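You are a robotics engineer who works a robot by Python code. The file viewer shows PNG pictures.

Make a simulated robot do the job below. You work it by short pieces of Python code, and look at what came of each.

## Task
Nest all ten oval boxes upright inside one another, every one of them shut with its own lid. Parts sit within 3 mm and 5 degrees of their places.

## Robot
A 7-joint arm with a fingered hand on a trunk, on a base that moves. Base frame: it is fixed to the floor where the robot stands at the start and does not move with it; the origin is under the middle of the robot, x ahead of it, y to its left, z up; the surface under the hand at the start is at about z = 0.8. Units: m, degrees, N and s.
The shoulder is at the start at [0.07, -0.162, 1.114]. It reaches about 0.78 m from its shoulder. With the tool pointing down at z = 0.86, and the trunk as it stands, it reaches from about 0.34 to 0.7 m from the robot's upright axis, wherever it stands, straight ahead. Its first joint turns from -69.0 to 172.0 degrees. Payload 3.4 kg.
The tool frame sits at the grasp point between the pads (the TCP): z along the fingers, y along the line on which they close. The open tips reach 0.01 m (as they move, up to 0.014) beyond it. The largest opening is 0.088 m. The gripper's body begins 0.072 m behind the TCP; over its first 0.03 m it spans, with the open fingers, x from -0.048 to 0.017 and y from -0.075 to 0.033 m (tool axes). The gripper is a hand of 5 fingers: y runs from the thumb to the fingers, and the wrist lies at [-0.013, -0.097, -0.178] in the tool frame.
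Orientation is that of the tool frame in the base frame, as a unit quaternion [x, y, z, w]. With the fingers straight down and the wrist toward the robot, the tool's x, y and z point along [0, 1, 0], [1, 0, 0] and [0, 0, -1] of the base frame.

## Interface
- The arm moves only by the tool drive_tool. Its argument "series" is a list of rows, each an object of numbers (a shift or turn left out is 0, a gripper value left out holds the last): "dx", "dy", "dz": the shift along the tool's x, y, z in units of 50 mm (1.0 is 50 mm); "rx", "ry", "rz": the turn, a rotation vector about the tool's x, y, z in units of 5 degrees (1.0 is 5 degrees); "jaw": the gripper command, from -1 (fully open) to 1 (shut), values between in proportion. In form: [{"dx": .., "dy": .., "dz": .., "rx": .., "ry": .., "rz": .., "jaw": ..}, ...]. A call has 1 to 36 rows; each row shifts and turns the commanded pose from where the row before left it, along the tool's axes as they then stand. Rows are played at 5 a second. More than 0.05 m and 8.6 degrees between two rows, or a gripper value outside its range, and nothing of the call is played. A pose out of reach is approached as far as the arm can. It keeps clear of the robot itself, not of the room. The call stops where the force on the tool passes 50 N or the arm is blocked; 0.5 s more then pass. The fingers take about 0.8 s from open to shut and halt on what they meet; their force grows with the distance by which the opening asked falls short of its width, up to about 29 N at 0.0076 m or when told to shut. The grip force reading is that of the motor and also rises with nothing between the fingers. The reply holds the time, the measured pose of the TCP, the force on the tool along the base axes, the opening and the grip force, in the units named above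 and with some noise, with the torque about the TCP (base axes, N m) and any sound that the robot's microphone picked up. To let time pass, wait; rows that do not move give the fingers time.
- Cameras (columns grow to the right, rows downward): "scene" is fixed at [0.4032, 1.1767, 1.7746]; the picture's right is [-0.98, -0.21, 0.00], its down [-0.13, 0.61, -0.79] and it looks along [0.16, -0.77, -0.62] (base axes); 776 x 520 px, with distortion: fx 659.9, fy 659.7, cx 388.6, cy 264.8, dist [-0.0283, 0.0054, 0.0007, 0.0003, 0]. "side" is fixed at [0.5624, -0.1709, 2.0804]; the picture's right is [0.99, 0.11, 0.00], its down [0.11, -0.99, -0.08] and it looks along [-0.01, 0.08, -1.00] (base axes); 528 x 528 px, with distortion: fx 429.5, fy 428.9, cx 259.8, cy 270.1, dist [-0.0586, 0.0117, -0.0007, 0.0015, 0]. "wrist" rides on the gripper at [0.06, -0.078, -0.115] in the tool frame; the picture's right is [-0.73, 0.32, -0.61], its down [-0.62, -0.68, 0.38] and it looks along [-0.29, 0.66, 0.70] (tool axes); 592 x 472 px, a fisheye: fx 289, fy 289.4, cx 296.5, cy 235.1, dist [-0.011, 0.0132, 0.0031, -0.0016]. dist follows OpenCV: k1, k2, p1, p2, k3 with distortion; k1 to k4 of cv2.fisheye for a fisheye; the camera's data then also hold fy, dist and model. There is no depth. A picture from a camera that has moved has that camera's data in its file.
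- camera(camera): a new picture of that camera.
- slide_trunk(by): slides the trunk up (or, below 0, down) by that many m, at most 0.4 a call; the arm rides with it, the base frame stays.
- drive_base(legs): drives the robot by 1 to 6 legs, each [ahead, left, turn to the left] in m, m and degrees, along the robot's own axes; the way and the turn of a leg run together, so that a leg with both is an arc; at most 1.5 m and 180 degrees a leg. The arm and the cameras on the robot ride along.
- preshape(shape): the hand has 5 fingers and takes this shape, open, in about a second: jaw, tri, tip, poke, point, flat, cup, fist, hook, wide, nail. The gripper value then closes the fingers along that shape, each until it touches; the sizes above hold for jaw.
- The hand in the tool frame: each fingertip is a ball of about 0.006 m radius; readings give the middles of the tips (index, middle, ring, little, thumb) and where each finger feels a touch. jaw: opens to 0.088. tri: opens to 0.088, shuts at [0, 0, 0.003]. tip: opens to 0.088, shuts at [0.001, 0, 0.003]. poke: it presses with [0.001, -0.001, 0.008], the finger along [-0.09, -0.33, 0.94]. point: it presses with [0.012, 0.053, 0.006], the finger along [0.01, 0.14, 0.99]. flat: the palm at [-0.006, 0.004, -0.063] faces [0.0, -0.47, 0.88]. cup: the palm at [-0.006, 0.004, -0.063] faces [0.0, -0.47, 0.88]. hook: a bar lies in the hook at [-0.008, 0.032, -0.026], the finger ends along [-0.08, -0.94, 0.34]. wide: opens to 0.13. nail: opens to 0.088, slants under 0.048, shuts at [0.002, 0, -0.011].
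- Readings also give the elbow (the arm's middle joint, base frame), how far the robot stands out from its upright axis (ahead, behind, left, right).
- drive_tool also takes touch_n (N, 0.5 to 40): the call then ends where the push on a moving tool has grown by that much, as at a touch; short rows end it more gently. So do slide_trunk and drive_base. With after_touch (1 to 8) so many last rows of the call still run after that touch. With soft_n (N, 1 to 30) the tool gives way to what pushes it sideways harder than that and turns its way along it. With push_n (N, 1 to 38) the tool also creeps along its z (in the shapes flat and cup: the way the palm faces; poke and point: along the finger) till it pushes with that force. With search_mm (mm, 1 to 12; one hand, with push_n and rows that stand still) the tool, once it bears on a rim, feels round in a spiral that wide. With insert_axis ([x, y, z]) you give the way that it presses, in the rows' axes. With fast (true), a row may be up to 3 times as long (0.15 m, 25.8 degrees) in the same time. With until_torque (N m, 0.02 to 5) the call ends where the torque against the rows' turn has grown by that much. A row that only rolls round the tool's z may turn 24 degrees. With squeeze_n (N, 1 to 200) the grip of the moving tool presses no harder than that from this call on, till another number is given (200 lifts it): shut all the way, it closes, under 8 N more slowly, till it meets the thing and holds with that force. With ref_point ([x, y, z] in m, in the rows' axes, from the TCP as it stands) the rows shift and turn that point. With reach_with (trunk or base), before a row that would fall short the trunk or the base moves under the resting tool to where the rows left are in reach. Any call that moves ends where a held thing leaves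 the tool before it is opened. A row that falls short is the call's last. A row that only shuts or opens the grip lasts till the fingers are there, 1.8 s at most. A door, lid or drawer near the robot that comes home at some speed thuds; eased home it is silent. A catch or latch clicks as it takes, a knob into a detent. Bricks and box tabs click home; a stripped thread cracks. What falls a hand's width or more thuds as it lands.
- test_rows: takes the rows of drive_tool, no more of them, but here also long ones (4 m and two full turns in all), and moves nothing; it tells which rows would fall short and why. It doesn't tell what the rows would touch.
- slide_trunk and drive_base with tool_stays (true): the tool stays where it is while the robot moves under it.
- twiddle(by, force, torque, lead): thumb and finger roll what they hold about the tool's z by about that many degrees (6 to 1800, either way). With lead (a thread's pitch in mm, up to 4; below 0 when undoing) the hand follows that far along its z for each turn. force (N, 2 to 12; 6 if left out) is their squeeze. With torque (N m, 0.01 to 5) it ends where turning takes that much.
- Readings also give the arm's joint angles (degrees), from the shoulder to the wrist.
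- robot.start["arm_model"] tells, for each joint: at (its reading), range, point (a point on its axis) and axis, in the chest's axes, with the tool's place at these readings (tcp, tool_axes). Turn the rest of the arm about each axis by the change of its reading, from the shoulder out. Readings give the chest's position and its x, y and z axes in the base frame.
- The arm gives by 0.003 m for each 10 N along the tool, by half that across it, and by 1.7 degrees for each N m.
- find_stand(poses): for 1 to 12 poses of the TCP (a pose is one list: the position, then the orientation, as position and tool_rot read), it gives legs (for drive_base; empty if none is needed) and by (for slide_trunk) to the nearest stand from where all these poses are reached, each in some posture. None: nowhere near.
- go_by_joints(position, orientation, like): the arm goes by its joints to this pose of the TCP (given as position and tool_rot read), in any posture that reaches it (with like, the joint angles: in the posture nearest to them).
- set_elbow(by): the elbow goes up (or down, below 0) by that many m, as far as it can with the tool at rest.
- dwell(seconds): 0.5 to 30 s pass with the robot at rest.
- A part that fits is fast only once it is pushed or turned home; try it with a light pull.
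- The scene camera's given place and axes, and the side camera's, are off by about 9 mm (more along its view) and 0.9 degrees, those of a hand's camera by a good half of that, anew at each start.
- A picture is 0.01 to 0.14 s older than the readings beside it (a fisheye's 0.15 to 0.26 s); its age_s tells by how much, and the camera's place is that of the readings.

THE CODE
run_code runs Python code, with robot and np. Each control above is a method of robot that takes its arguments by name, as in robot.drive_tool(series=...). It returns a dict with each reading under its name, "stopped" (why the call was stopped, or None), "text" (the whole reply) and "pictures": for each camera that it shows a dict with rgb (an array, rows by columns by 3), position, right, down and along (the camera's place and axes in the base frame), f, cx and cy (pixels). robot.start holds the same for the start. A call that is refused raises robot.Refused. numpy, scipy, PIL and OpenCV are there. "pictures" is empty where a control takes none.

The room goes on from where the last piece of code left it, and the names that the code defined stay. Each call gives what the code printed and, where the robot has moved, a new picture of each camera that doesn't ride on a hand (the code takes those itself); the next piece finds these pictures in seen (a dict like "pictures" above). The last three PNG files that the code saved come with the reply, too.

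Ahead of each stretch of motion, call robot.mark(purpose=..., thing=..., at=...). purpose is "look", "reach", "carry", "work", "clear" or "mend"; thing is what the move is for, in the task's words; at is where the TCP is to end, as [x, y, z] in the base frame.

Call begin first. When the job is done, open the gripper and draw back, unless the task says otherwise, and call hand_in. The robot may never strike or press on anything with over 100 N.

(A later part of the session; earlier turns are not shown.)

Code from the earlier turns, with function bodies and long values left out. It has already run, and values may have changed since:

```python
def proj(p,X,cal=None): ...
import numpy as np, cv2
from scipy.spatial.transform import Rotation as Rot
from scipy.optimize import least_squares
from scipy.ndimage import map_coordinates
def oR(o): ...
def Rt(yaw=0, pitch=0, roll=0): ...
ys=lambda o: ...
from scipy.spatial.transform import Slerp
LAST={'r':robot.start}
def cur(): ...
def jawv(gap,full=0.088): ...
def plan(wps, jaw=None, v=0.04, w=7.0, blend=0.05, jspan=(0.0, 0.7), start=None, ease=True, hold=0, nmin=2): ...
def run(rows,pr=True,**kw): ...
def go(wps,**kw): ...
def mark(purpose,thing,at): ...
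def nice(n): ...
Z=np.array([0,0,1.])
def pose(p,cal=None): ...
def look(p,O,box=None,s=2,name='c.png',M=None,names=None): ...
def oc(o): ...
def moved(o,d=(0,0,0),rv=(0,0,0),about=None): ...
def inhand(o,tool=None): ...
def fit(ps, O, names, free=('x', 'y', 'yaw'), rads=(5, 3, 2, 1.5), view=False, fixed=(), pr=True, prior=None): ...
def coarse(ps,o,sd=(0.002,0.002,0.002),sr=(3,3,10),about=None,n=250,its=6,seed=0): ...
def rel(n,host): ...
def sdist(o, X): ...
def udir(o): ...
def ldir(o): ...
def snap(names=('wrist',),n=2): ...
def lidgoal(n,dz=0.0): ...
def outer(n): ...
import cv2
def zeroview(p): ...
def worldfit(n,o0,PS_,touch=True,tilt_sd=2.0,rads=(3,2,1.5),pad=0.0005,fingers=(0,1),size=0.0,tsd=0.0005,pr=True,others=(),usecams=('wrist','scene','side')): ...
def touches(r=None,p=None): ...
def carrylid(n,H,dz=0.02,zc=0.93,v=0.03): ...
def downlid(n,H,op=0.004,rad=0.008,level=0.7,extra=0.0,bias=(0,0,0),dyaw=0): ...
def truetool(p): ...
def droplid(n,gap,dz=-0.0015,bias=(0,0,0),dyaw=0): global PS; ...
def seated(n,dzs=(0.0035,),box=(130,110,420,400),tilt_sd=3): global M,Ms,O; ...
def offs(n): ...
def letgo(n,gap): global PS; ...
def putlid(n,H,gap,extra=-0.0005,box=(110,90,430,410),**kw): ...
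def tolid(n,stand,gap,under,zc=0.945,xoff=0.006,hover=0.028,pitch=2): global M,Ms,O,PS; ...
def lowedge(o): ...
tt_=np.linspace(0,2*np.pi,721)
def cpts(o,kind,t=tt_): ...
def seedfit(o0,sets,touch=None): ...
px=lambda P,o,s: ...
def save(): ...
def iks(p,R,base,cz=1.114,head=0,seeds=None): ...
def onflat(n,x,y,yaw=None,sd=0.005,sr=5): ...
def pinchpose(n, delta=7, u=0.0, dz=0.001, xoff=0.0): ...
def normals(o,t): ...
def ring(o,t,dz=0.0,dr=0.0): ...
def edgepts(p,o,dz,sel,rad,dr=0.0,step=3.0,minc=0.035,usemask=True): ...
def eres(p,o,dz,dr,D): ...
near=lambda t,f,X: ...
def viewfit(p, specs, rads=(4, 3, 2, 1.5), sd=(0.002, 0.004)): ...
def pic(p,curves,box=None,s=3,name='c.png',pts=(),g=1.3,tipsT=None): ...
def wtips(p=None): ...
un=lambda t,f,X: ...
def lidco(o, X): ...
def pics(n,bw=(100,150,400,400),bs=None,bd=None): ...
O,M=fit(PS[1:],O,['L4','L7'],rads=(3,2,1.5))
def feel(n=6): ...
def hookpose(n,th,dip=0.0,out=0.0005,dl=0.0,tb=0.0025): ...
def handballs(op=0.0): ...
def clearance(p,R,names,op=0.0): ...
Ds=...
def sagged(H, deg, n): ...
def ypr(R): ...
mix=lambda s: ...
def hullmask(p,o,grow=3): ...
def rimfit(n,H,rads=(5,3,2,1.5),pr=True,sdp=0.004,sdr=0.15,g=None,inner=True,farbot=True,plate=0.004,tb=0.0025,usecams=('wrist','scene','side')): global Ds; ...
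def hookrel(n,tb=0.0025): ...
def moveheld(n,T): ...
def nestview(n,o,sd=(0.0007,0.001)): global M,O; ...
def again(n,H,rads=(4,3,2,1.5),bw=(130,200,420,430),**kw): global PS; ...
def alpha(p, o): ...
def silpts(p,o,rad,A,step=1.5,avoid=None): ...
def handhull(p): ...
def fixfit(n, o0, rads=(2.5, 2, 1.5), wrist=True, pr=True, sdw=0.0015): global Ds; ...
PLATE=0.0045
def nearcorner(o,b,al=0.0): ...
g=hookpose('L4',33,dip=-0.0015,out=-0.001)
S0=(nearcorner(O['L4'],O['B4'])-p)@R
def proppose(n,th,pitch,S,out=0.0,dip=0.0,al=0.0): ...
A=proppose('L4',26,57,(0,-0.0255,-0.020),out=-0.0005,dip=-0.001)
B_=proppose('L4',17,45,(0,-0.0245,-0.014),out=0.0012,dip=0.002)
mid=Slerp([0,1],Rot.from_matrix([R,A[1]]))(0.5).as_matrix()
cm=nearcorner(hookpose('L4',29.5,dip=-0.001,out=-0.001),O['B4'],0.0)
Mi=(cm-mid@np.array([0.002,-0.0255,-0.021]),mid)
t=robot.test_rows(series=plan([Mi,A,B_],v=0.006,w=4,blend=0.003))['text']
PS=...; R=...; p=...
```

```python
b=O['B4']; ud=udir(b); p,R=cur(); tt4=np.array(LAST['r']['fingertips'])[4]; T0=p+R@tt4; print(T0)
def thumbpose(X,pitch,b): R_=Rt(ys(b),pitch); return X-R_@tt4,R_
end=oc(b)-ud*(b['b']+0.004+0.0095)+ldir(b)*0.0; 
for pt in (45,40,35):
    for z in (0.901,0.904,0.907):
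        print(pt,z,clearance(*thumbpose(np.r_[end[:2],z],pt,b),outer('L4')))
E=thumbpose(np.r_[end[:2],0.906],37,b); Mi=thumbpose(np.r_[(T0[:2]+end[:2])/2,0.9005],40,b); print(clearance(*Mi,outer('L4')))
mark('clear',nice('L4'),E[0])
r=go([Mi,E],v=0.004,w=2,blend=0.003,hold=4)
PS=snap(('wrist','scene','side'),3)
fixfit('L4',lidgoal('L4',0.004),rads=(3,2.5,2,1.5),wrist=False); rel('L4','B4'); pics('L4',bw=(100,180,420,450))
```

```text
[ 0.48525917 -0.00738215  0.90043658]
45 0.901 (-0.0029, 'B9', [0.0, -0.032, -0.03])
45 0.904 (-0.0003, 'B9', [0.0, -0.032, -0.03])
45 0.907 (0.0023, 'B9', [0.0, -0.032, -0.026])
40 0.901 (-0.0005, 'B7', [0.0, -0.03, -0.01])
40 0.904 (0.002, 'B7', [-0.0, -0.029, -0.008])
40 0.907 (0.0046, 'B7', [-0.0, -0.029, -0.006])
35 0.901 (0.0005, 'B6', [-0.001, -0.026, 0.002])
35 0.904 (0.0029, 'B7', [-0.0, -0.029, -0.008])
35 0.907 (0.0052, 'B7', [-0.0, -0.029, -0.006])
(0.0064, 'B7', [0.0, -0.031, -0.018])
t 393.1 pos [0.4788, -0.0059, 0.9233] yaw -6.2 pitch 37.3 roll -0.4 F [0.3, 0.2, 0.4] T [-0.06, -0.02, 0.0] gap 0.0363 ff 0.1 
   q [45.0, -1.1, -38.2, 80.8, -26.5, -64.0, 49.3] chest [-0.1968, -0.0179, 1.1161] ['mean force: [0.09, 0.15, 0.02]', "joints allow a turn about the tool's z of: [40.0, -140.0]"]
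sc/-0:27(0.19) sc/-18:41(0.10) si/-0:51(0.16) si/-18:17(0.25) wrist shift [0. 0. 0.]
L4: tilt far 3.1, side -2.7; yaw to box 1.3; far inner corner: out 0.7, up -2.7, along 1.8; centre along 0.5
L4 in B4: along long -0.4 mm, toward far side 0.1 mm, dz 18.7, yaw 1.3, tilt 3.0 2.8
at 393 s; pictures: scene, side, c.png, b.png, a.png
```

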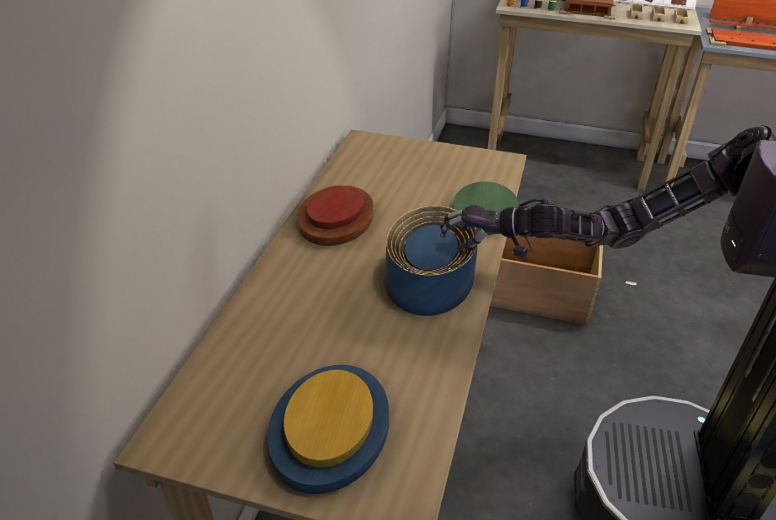

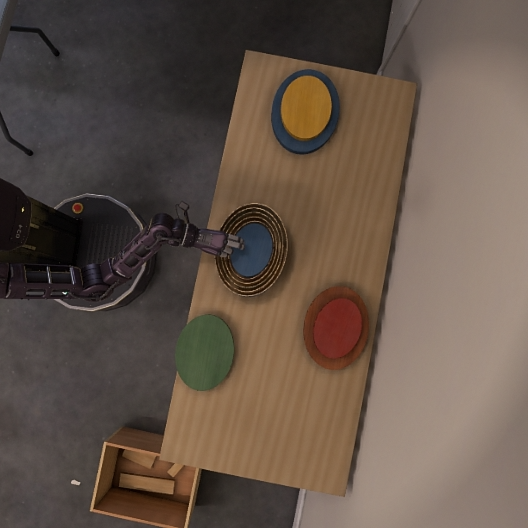

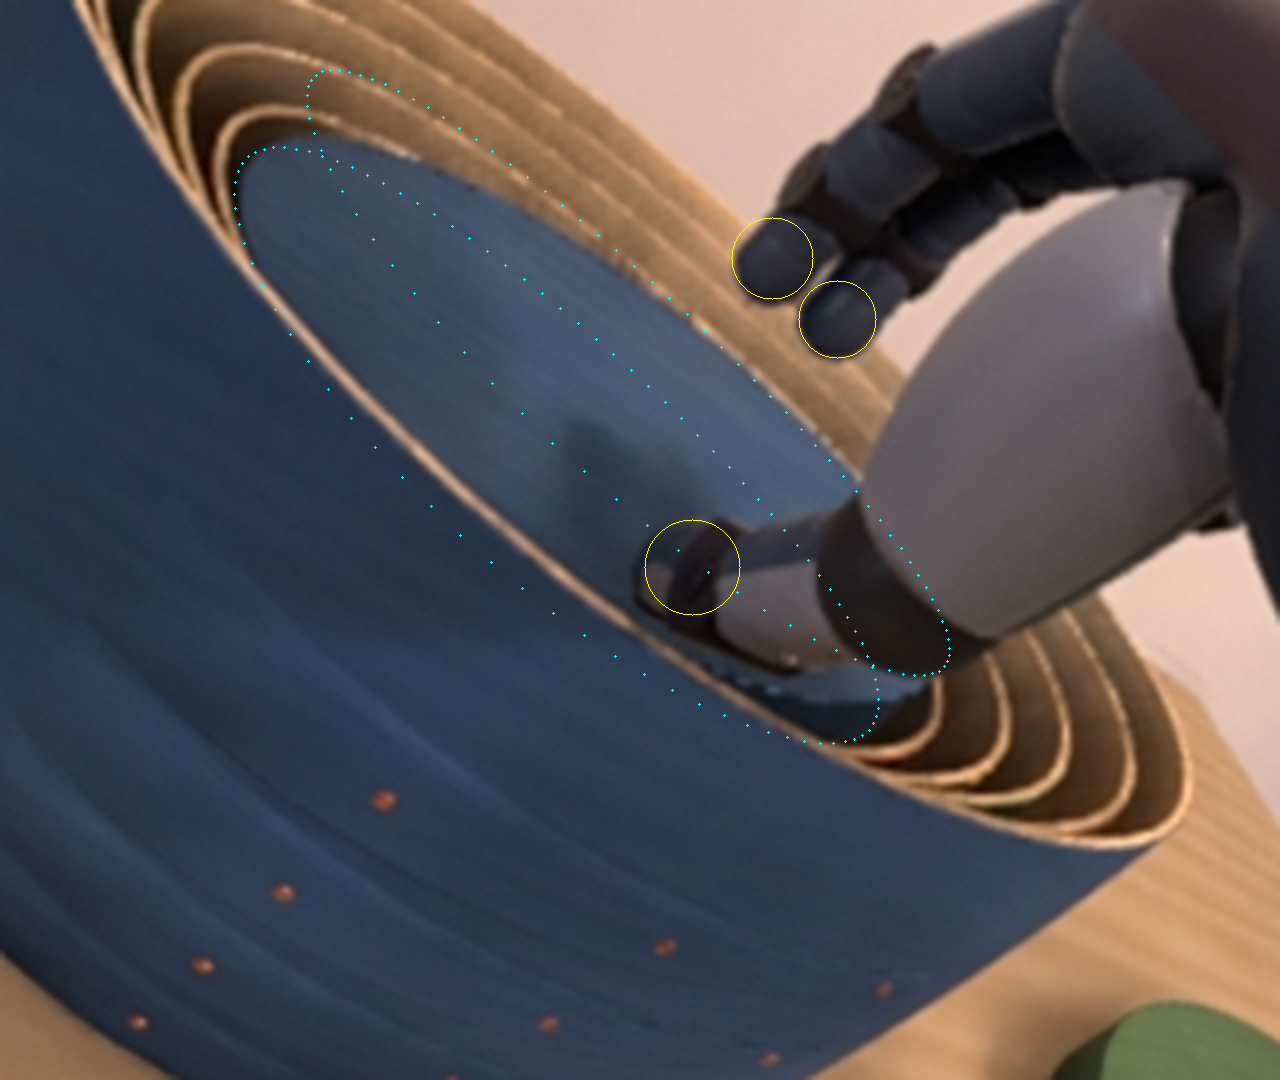

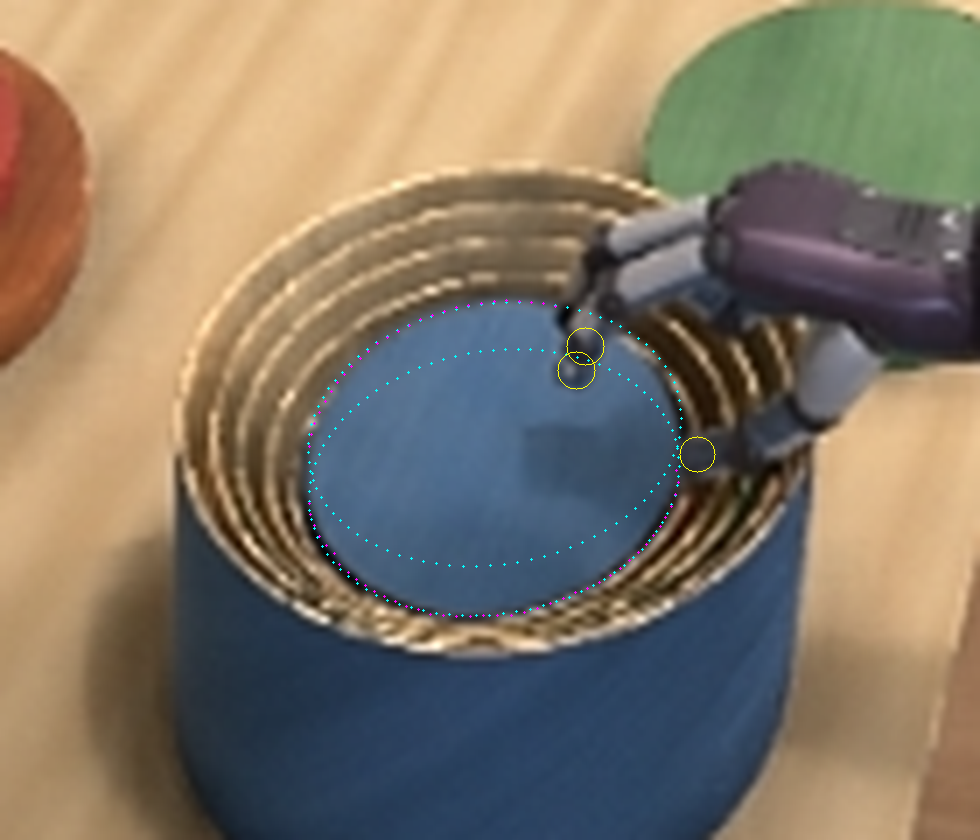

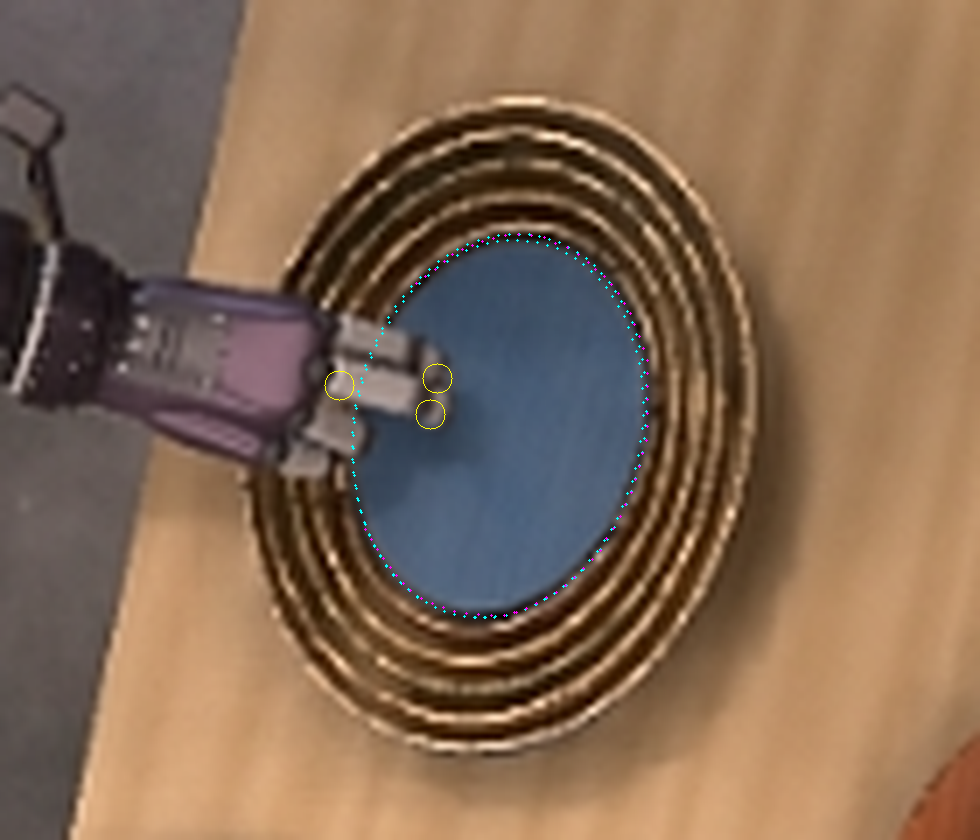

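```python
print(cur())
for n in O: print(n, O[n])
```

```text
(array([ 0.4788, -0.0059,  0.9233]), array([[ 0.11209313,  0.79111903,  0.60130342],
       [ 0.99368288, -0.08593463, -0.07217737],
       [-0.0054281 ,  0.60559551, -0.79575412]]))
B0 {'kind': 'B', 'x': 0.5279, 'y': -0.011, 'z': np.float64(0.8561244855787057), 'yaw': np.float64(1.5446163880149817), 'a': np.float64(0.027865690336271832), 'b': np.float64(0.016853425101891244), 'h': np.float64(0.018953470147741402), 'tx': 0.0, 'ty': 0.0, 'use': ('rim',)}
B1 {'kind': 'B', 'x': np.float64(0.5279322187168689), 'y': np.float64(-0.010938604286782972), 'z': np.float64(0.8624548948292313), 'yaw': np.float64(1.5924657876882102), 'a': np.float64(0.03933456613210113), 'b': np.float64(0.02607849027195107), 'h': np.float64(0.02948387939826702), 'tx': 0.0, 'ty': 0.0, 'use': ('rim',)}
B2 {'kind': 'B', 'x': np.float64(0.5268763958922221), 'y': np.float64(-0.013181038649791737), 'z': np.float64(0.868785304079757), 'yaw': np.float64(1.5673985921028628), 'a': np.float64(0.05080344192793043), 'b': np.float64(0.03530355544201089), 'h': np.float64(0.04001428864879264), 'tx': 0.0, 'ty': 0.0, 'use': ('rim',)}
B3 {'kind': 'B', 'x': np.float64(0.5272580726691083), 'y': np.float64(-0.012248779139378335), 'z': np.float64(0.8751157133302826), 'yaw': np.float64(1.5280311078536482), 'a': np.float64(0.062272317723759726), 'b': np.float64(0.04452862061207071), 'h': np.float64(0.05054469789931826), 'tx': 0.0, 'ty': 0.0, 'use': ('rim',)}
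B4 {'kind': 'B', 'x': np.float64(0.5278567321467439), 'y': np.float64(-0.012280855663977918), 'z': np.float64(0.8814461225808082), 'yaw': np.float64(1.457826486911355), 'a': np.float64(0.07374119351958902), 'b': np.float64(0.053753685782130536), 'h': np.float64(0.06107510714984388), 'tx': 0.0, 'ty': 0.0, 'use': ('rim',)}
B5 {'kind': 'B', 'x': np.float64(0.526545814453354), 'y': np.float64(-0.011768979000373641), 'z': np.float64(0.8877765318313339), 'yaw': np.float64(1.4048285614500142), 'a': np.float64(0.08521006931541832), 'b': np.float64(0.06297875095219035), 'h': np.float64(0.0716055164003695), 'tx': 0.0, 'ty': 0.0, 'use': ('rim',)}
B6 {'kind': 'B', 'x': np.float64(0.5256921482175974), 'y': np.float64(-0.012595744568567432), 'z': np.float64(0.8941069410818595), 'yaw': np.float64(1.4463105179196236), 'a': np.float64(0.09667894511124762), 'b': np.float64(0.07220381612225019), 'h': np.float64(0.08213592565089511), 'tx': 0.0, 'ty': 0.0, 'use': ('rim',)}
B7 {'kind': 'B', 'x': np.float64(0.5260876313373639), 'y': np.float64(-0.012710135443075928), 'z': np.float64(0.9008686195154704), 'yaw': np.float64(1.4768551553217035), 'a': np.float64(0.10814782090707692), 'b': np.float64(0.08142888129231002), 'h': np.float64(0.09266633490142073), 'tx': 0.0, 'ty': 0.0, 'use': ('rim',)}
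B8 {'kind': 'B', 'x': np.float64(0.5254850496905603), 'y': np.float64(-0.013104956993806814), 'z': np.float64(0.907199028765996), 'yaw': np.float64(1.4911010425855071), 'a': np.float64(0.11961669670290621), 'b': np.float64(0.09065394646236982), 'h': np.float64(0.10319674415194635), 'tx': 0.0, 'ty': 0.0, 'use': ('rim',)}
B9 {'kind': 'B', 'x': np.float64(0.5270630565060279), 'y': np.float64(-0.013085036305910269), 'z': np.float64(0.9135294380165216), 'yaw': np.float64(1.5002573729834388), 'a': np.float64(0.1310855724987355), 'b': np.float64(0.09987901163242965), 'h': np.float64(0.11372715340247197), 'tx': 0.0, 'ty': 0.0}
L0 {'kind': 'L', 'x': 0.5279, 'y': -0.011, 'z': np.float64(0.8593244855787057), 'yaw': np.float64(1.5446163880149817), 'a': np.float64(0.03060002150417958), 'b': np.float64(0.020599990748071367), 'h': np.float64(0.011199993350924864), 'tx': 0.0, 'ty': 0.0}
L3 {'kind': 'L', 'x': np.float64(0.5274958534569691), 'y': np.float64(-0.011896486516406134), 'z': np.float64(0.8787477124411108), 'yaw': np.float64(1.5681691685299122), 'a': np.float64(0.06620000376321977), 'b': np.float64(0.048500005678517887), 'h': np.float64(0.01659999955625499), 'tx': 0.0, 'ty': 0.0}
L6 {'kind': 'L', 'x': np.float64(0.6411093505056431), 'y': np.float64(0.44880624280827824), 'z': np.float64(0.8461323747745799), 'yaw': np.float64(1.5704298036068272), 'a': np.float64(0.10068304295742453), 'b': np.float64(0.07649839661385333), 'h': 0.0208, 'tx': 0.0, 'ty': 0.0}
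L9 {'kind': 'L', 'x': np.float64(0.6412623703241626), 'y': np.float64(0.44879286240885735), 'z': np.float64(0.8245436101036397), 'yaw': np.float64(1.485006628050936), 'a': np.float64(0.1350771950341523), 'b': np.float64(0.10401708825983441), 'h': 0.025, 'tx': 0.0, 'ty': 0.0}
L1 {'kind': 'L', 'x': np.float64(0.5268999204183863), 'y': np.float64(-0.010593711232806533), 'z': np.float64(0.8668621137750279), 'yaw': np.float64(1.6174964380674477), 'a': np.float64(0.041928340276676176), 'b': np.float64(0.02963375163214932), 'h': np.float64(0.013247472505491747), 'tx': 0.0, 'ty': 0.0}
L4 {'kind': 'L', 'x': np.float64(0.5279422280860752), 'y': np.float64(-0.012682046938784277), 'z': np.float64(0.9001842636042053), 'yaw': np.float64(1.4805176878999695), 'a': np.float64(0.07764379919507752), 'b': np.float64(0.057947688383374836), 'h': 0.0185, 'tx': np.float64(0.052981712959885366), 'ty': np.float64(0.04872807826783244)}
L7 {'kind': 'L', 'x': np.float64(0.4246442191575682), 'y': np.float64(-0.3209844307369303), 'z': np.float64(0.8212657772804868), 'yaw': np.float64(1.5106588126889315), 'a': np.float64(0.11264335176791253), 'b': np.float64(0.0859952613141017), 'h': 0.0215, 'tx': 0.0, 'ty': 0.0}
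L2 {'kind': 'L', 'x': np.float64(0.5282916432738557), 'y': np.float64(-0.013113229203237636), 'z': np.float64(0.8714009746169399), 'yaw': np.float64(1.5412544487453936), 'a': np.float64(0.054591673322533334), 'b': np.float64(0.03901372192199834), 'h': np.float64(0.014311637029972717), 'tx': 0.0, 'ty': 0.0}
L5 {'kind': 'L', 'x': np.float64(0.8017348412141184), 'y': np.float64(-0.2040164080924195), 'z': np.float64(0.8438261071262836), 'yaw': np.float64(1.3376962214557642), 'a': np.float64(0.08910754679645974), 'b': np.float64(0.0669289897868338), 'h': 0.019, 'tx': 0.0, 'ty': 0.0}
L8 {'kind': 'L', 'x': np.float64(0.8020616375087873), 'y': np.float64(-0.20434488795320374), 'z': np.float64(0.8231378187411337), 'yaw': np.float64(1.4938509057083362), 'a': np.float64(0.12380045794088707), 'b': np.float64(0.09505633096264092), 'h': np.float64(0.02340526043057703), 'tx': 0.0, 'ty': 0.0}
at 393 s; pictures: none, as the robot has not moved
```

```python
import inspect
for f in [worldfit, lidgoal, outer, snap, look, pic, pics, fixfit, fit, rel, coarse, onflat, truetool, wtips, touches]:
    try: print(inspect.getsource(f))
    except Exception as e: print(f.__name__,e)
PS=snap(('wrist','scene','side'),3)
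from PIL import Image
def crop(p,box,s,name,g=1.2):
    im=Image.fromarray(np.clip(np.asarray(p['rgb'],float)*g,0,255).astype(np.uint8))
    if box: im=im.crop(box)
    im=im.resize((int(im.width*s),int(im.height*s)),Image.LANCZOS); im.save(name)
crop(PS[0],None,2,'a.png'); crop(PS[1],(375,200,495,320),8,'b.png'); crop(PS[2],(190,140,320,270),7,'c.png')
```

```text
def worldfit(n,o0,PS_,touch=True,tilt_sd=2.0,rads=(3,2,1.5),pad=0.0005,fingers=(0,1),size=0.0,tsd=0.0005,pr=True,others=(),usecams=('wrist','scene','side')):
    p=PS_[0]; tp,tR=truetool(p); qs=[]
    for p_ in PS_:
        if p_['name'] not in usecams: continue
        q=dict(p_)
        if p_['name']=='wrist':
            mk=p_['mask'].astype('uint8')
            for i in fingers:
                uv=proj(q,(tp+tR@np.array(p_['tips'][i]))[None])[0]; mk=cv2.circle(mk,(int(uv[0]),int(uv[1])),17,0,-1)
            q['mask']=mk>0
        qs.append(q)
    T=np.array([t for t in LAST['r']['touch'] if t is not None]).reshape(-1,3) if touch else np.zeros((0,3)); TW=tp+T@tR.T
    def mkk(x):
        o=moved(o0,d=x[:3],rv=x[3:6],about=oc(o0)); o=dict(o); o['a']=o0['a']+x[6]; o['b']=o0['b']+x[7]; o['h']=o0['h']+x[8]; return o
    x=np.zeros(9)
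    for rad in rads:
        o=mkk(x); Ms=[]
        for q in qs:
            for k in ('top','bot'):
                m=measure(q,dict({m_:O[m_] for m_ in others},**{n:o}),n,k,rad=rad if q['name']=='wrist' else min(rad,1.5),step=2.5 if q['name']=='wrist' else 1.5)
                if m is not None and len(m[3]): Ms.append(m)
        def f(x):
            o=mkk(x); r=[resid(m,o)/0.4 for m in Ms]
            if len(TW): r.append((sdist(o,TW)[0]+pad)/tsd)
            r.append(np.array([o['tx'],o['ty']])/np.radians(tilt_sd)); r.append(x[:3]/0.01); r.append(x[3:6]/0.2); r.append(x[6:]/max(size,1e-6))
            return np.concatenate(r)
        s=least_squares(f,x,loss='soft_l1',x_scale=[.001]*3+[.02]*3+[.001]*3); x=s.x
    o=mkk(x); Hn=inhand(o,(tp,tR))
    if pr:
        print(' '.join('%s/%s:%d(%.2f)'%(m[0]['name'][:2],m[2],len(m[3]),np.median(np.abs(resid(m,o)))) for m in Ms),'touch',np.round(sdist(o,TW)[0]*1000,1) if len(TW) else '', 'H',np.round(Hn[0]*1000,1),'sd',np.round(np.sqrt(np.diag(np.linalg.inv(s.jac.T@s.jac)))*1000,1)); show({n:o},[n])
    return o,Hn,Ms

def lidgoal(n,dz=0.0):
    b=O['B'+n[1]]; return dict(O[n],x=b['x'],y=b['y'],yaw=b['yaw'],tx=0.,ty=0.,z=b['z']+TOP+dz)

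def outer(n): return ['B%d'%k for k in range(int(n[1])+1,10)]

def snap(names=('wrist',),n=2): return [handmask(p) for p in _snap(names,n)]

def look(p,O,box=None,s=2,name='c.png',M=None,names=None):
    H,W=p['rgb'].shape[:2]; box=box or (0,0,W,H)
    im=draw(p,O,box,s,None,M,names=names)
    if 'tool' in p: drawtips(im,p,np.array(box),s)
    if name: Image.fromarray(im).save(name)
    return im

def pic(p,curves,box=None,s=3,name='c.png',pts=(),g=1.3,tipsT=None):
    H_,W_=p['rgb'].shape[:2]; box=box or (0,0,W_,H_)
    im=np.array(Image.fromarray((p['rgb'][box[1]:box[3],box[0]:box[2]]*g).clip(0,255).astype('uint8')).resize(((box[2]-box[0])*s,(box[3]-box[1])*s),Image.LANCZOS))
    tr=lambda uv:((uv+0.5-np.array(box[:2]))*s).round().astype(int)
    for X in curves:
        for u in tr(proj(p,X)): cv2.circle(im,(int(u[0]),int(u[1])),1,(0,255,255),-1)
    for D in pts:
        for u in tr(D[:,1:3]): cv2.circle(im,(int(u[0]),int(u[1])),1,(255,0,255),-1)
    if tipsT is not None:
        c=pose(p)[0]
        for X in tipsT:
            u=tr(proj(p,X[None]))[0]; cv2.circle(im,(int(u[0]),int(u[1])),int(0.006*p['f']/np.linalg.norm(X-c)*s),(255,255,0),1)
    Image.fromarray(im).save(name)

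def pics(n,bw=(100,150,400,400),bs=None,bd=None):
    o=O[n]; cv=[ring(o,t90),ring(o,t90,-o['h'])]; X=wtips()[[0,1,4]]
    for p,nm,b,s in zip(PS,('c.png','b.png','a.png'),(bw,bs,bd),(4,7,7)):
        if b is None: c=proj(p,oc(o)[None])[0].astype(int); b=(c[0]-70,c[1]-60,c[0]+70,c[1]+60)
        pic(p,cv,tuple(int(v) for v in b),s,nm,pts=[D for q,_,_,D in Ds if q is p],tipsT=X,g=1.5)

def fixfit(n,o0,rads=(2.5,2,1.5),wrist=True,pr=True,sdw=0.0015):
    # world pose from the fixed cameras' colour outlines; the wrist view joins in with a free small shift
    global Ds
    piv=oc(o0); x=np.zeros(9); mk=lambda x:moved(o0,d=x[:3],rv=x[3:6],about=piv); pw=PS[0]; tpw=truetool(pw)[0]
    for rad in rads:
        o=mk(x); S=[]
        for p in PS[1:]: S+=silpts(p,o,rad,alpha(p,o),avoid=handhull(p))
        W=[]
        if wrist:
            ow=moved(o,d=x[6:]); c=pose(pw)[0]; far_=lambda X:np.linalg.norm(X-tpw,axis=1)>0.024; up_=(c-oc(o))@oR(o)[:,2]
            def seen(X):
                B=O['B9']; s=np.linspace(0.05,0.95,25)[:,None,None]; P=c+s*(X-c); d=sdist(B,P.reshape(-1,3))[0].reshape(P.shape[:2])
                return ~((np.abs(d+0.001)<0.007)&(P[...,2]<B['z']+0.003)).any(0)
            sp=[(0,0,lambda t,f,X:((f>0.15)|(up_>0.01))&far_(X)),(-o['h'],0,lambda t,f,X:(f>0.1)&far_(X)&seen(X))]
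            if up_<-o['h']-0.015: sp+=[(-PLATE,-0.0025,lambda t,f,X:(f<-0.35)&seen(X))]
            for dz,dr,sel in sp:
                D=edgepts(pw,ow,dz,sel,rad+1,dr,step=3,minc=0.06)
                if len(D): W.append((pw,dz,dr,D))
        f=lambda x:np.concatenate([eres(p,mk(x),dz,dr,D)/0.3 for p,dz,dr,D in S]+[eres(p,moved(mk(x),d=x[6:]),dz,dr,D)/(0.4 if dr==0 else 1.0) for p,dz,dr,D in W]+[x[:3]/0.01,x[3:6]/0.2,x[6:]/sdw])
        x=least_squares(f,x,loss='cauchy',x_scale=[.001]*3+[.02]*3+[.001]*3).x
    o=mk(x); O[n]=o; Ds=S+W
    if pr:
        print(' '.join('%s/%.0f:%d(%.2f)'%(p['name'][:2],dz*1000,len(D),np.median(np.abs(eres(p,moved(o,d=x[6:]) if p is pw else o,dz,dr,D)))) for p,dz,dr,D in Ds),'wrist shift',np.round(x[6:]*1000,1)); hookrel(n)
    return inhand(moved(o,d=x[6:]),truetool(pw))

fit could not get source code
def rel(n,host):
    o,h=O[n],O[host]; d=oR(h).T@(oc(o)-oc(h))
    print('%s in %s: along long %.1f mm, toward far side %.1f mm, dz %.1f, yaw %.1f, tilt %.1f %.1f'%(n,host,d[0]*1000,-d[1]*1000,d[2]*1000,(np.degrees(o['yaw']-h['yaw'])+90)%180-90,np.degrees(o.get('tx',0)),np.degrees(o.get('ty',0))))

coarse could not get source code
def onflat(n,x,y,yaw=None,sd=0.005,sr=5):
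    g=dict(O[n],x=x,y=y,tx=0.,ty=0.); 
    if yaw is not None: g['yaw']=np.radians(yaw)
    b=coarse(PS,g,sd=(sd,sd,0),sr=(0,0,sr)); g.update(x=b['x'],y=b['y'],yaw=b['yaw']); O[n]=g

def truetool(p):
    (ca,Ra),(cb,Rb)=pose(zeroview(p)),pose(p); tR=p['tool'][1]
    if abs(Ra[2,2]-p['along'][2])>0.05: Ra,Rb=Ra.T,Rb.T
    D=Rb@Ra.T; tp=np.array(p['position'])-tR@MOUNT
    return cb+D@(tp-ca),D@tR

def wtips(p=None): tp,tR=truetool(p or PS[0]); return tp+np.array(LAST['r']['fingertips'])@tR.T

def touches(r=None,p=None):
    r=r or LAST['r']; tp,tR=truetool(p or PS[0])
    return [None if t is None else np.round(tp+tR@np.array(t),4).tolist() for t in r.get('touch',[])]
at 393 s; pictures: a.png, b.png, c.png
```

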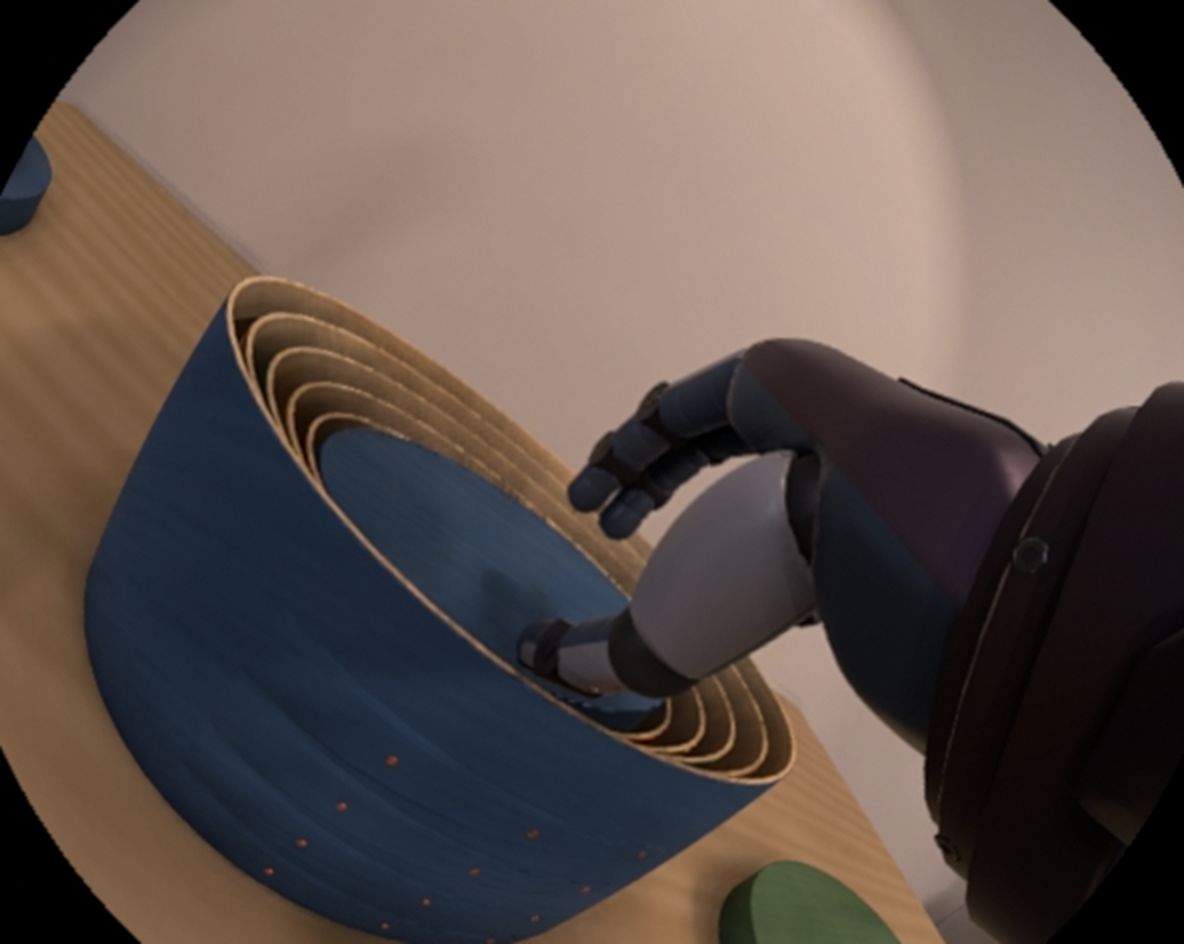

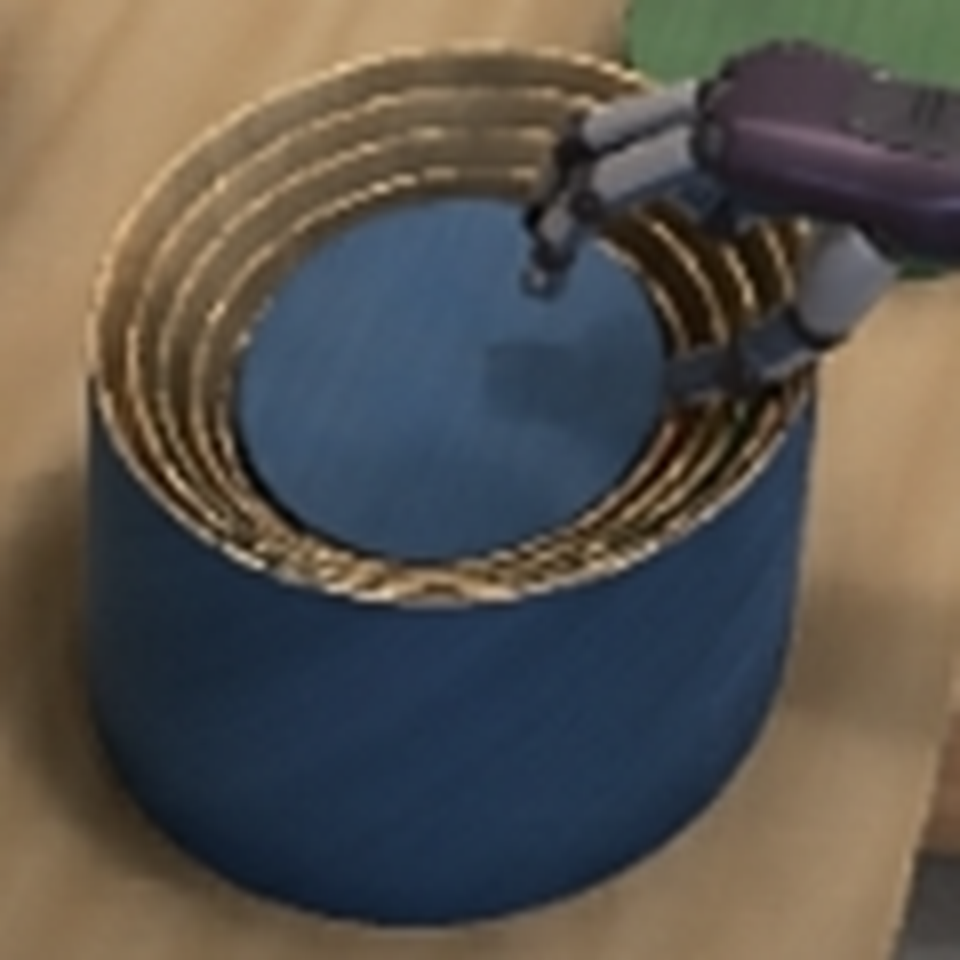

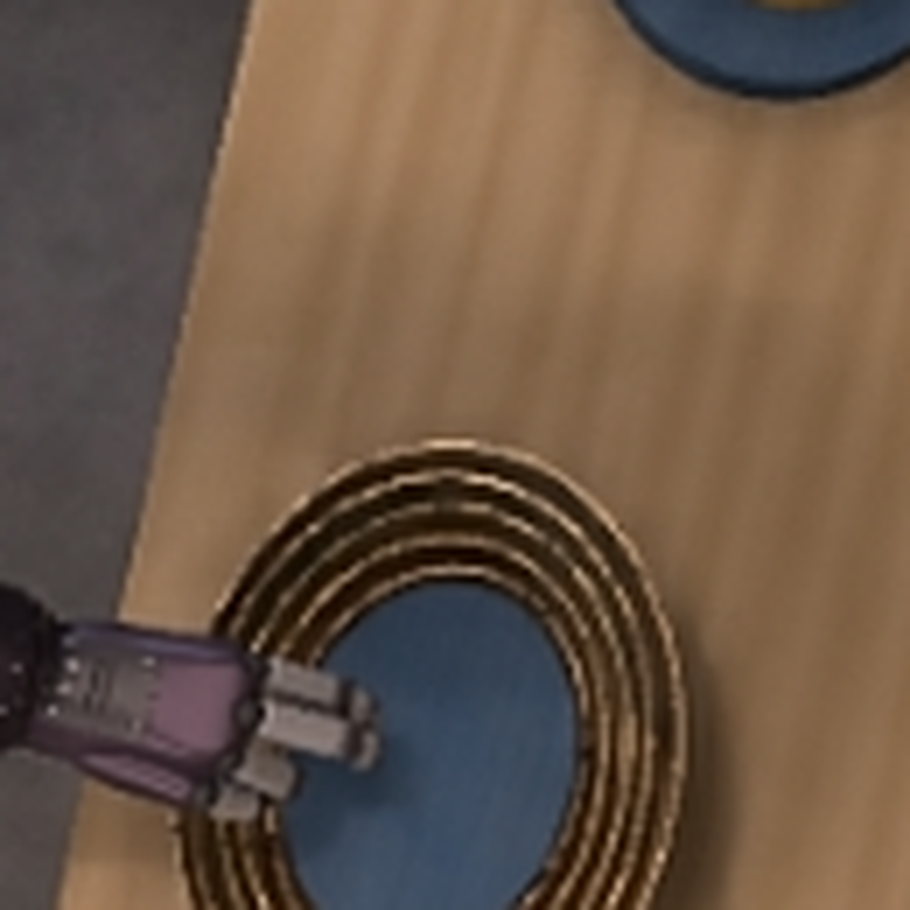

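```python
L4bad=dict(O['L4'])
fx=outer('L4')
O['L4']=lidgoal('L4',0.012)
O,M=fit(PS,O,['B5','B6'],view=True,fixed=['B7','B8','B9'],rads=(3,2,1.5),pr=False)
rel('B5','B6'); rel('B6','B7')
res=[]
for dz in (0.0035,0.009,0.014,0.0187):
    o,_,Ms=worldfit('L4',dict(lidgoal('L4'),z=O['B4']['z']+dz),PS,touch=False,tilt_sd=5,others=fx,rads=(3,2,1.5,1.5)); O['L4']=o; rel('L4','B4'); res.append((o,Ms))
O['L4']=res[-1][0]
look(PS[0],O,(130,180,400,400),4,'c.png',res[-1][1],names=['L4','B5']); look(PS[1],O,(375,200,495,320),8,'b.png',res[-1][1],names=['L4','B5'])
crop(PS[0],(130,180,400,400),4,'a.png',1.6)
```

```text
B5 in B6: along long 1.1 mm, toward far side 1.0 mm, dz -6.3, yaw -2.7, tilt 0.0 0.0
B6 in B7: along long 0.1 mm, toward far side -0.2 mm, dz -6.8, yaw -2.1, tilt 0.0 0.0
wr/top:49(0.24) sc/top:48(0.21) si/top:39(0.39) touch  H [ 0.5 18.8 54. ] sd [ 0.2  0.2  0.1  2.6  2.4 11.4  0.   0.   0. ]
L4 x 0.5278 y -0.0106 z 0.8911 yaw 82.2  len 155.3 wid 115.9 h 18.5 tilt -4.7 -2.9
L4 in B4: along long 1.6 mm, toward far side -0.3 mm, dz 9.7, yaw -1.4, tilt -4.7 -2.9
wr/top:70(0.40) sc/top:60(0.17) si/top:40(0.27) touch  H [ 1.5 20.1 51.8] sd [ 0.2  0.2  0.1  2.5  1.6 10.7  0.   0.   0. ]
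L4 x 0.5276 y -0.0097 z 0.8937 yaw 83.7  len 155.3 wid 115.9 h 18.5 tilt -3.9 -0.4
L4 in B4: along long 2.6 mm, toward far side -0.5 mm, dz 12.2, yaw 0.2, tilt -3.9 -0.4
wr/top:70(0.37) sc/top:60(0.21) si/top:40(0.28) touch  H [ 1.9 20.1 51.7] sd [ 0.2  0.2  0.1  2.4  1.6 11.   0.   0.   0. ]
L4 x 0.5276 y -0.0093 z 0.8938 yaw 83.7  len 155.3 wid 115.9 h 18.5 tilt -3.7 -0.4
L4 in B4: along long 3.0 mm, toward far side -0.6 mm, dz 12.3, yaw 0.2, tilt -3.7 -0.4
wr/top:40(0.25) wr/bot:8(0.26) sc/top:35(0.30) sc/bot:7(0.09) si/top:55(0.20) touch  H [-0.2 24.6 46.7] sd [ 0.2  0.2  0.2  2.4  3.4 11.   0.   0.   0. ]
L4 x 0.5278 y -0.0113 z 0.9004 yaw 82.2  len 155.3 wid 115.9 h 18.5 tilt 1.9 2.8
L4 in B4: along long 0.9 mm, toward far side -0.1 mm, dz 19.0, yaw -1.3, tilt 1.9 2.8
at 393 s; pictures: c.png, b.png, a.png
```

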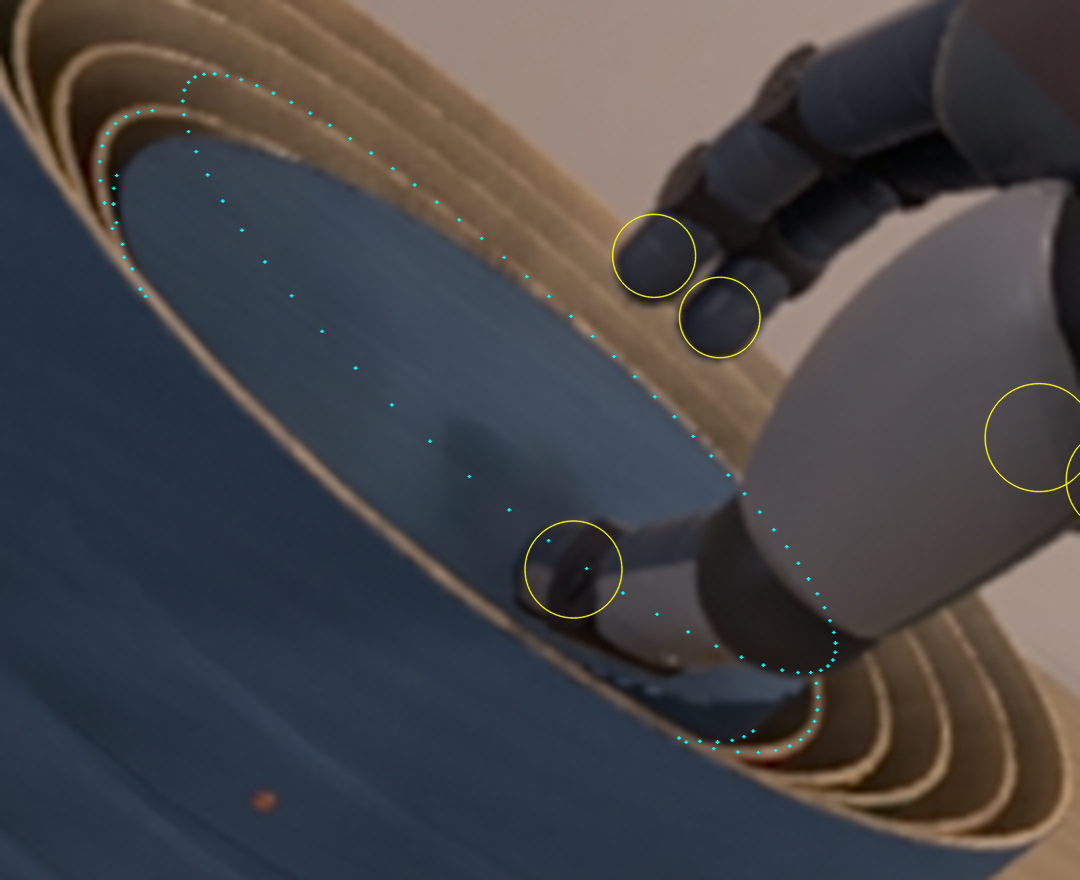

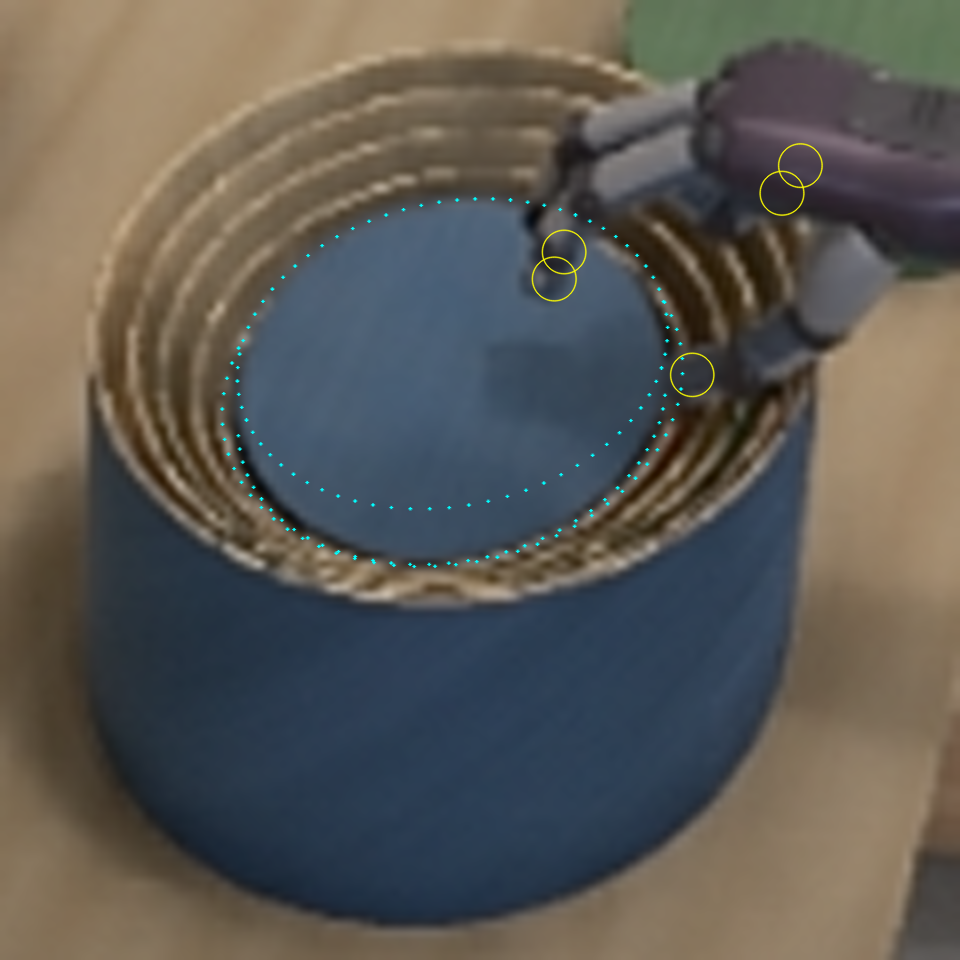

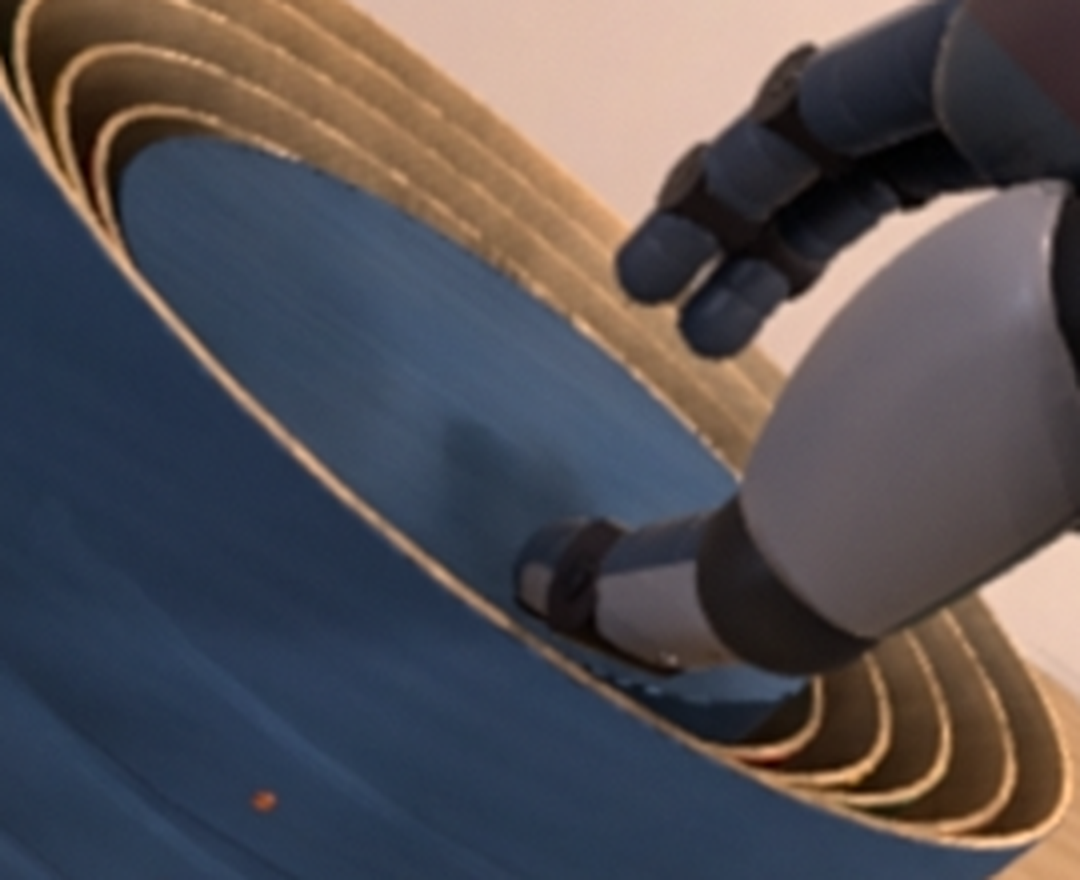

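```python
b=O['B4']; ld=ldir(b); ud=udir(b); print(ld,ud)
g=moved(lidgoal('L4',0.007),rv=np.cross(Z,ld)*np.radians(5.5),about=oc(lidgoal('L4',0.007)))
Pw=px([(120,200),(133,162),(160,142),(200,135),(250,143),(300,160),(400,205),(500,270),(600,342),(700,440),(735,480),(590,668),(620,682),(660,695),(700,702),(750,700),(790,692),(135,265)],(130,180),4)
Psc=px([(240,385),(262,305),(330,235),(420,202),(480,198),(610,245),(660,320),(662,400),(620,480),(540,540),(440,560),(340,540),(270,480)],(375,200),8)
Psi=px([(460,583),(520,600),(570,670),(582,750),(565,850),(530,900),(330,660),(390,598),(285,830),(305,895)],(190,140),7)
o=seedfit(g,[(PS[0],'top',Pw),(PS[1],'top',Psc),(PS[2],'top',Psi)]); O['L4']=o; rel('L4','B4'); hookrel('L4')
o,_,Ms=worldfit('L4',o,PS,touch=False,tilt_sd=15,others=fx,rads=(2,1.5,1.5)); O['L4']=o; rel('L4','B4'); hookrel('L4')
look(PS[0],O,(130,180,400,400),4,'c.png',Ms,names=['L4','B5']); look(PS[1],O,(375,200,495,320),8,'b.png',Ms,names=['L4']);look(PS[2],O,(200,190,310,310),8,'a.png',Ms,names=['L4'])
t=np.radians(np.arange(0,360,20)); X=ring(o,t,-o['h'],-0.0025)
for tt,x,d in zip(t,X,sdist(b,X)[0]): print(int(round(np.degrees(tt))),np.round((x-oc(b))*1000,1),round(d*1000,1))
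```

```text
[0.1127297  0.99362569 0.        ] [ 0.99362569 -0.1127297   0.        ]
seed cost 5.746209377442638
L4 in B4: along long 0.6 mm, toward far side 0.5 mm, dz 9.8, yaw 0.3, tilt -4.2 -3.2
L4: tilt far -3.6, side 3.8; yaw to box 0.3; far inner corner: out 3.2, up -5.1, along -0.3; centre along -0.7
wr/top:62(0.22) sc/top:48(0.14) si/top:39(0.44) touch  H [ 0.2 18.8 53.8] sd [0.2 0.1 0.1 2.  2.2 9.6 0.  0.  0. ]
L4 x 0.5277 y -0.0109 z 0.8912 yaw 83.1  len 155.3 wid 115.9 h 18.5 tilt -4.5 -3.0
L4 in B4: along long 1.3 mm, toward far side -0.3 mm, dz 9.8, yaw -0.4, tilt -4.5 -3.0
L4: tilt far -3.5, side 4.1; yaw to box -0.4; far inner corner: out 2.4, up -5.2, along -0.3; centre along -0.0
0 [  9.9  74.3 -14. ] 1.2
20 [ -9.2  72.1 -14.8] 0.7
40 [-27.3  61.3 -14.9] 0.5
60 [-42.1  43.  -14.3] 0.5
80 [-51.7  19.3 -12.9] 0.7
100 [-54.9  -6.7 -11. ] 0.9
120 [-51.3 -31.9  -8.9] 1.0
140 [-41.3 -53.2  -6.7] 1.1
160 [-26.4 -67.9  -4.7] 1.1
180 [ -8.4 -74.5  -3.3] 1.2
200 [ 10.7 -72.3  -2.4] 1.4
220 [ 28.8 -61.5  -2.3] 1.7
240 [ 43.6 -43.2  -3. ] 2.0
260 [ 53.3 -19.6  -4.3] 2.3
280 [56.5  6.5 -6.2] 2.4
300 [52.8 31.7 -8.4] 2.4
320 [ 42.9  53.  -10.6] 2.2
340 [ 27.9  67.7 -12.5] 1.8
at 393 s; pictures: c.png, b.png, a.png
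```

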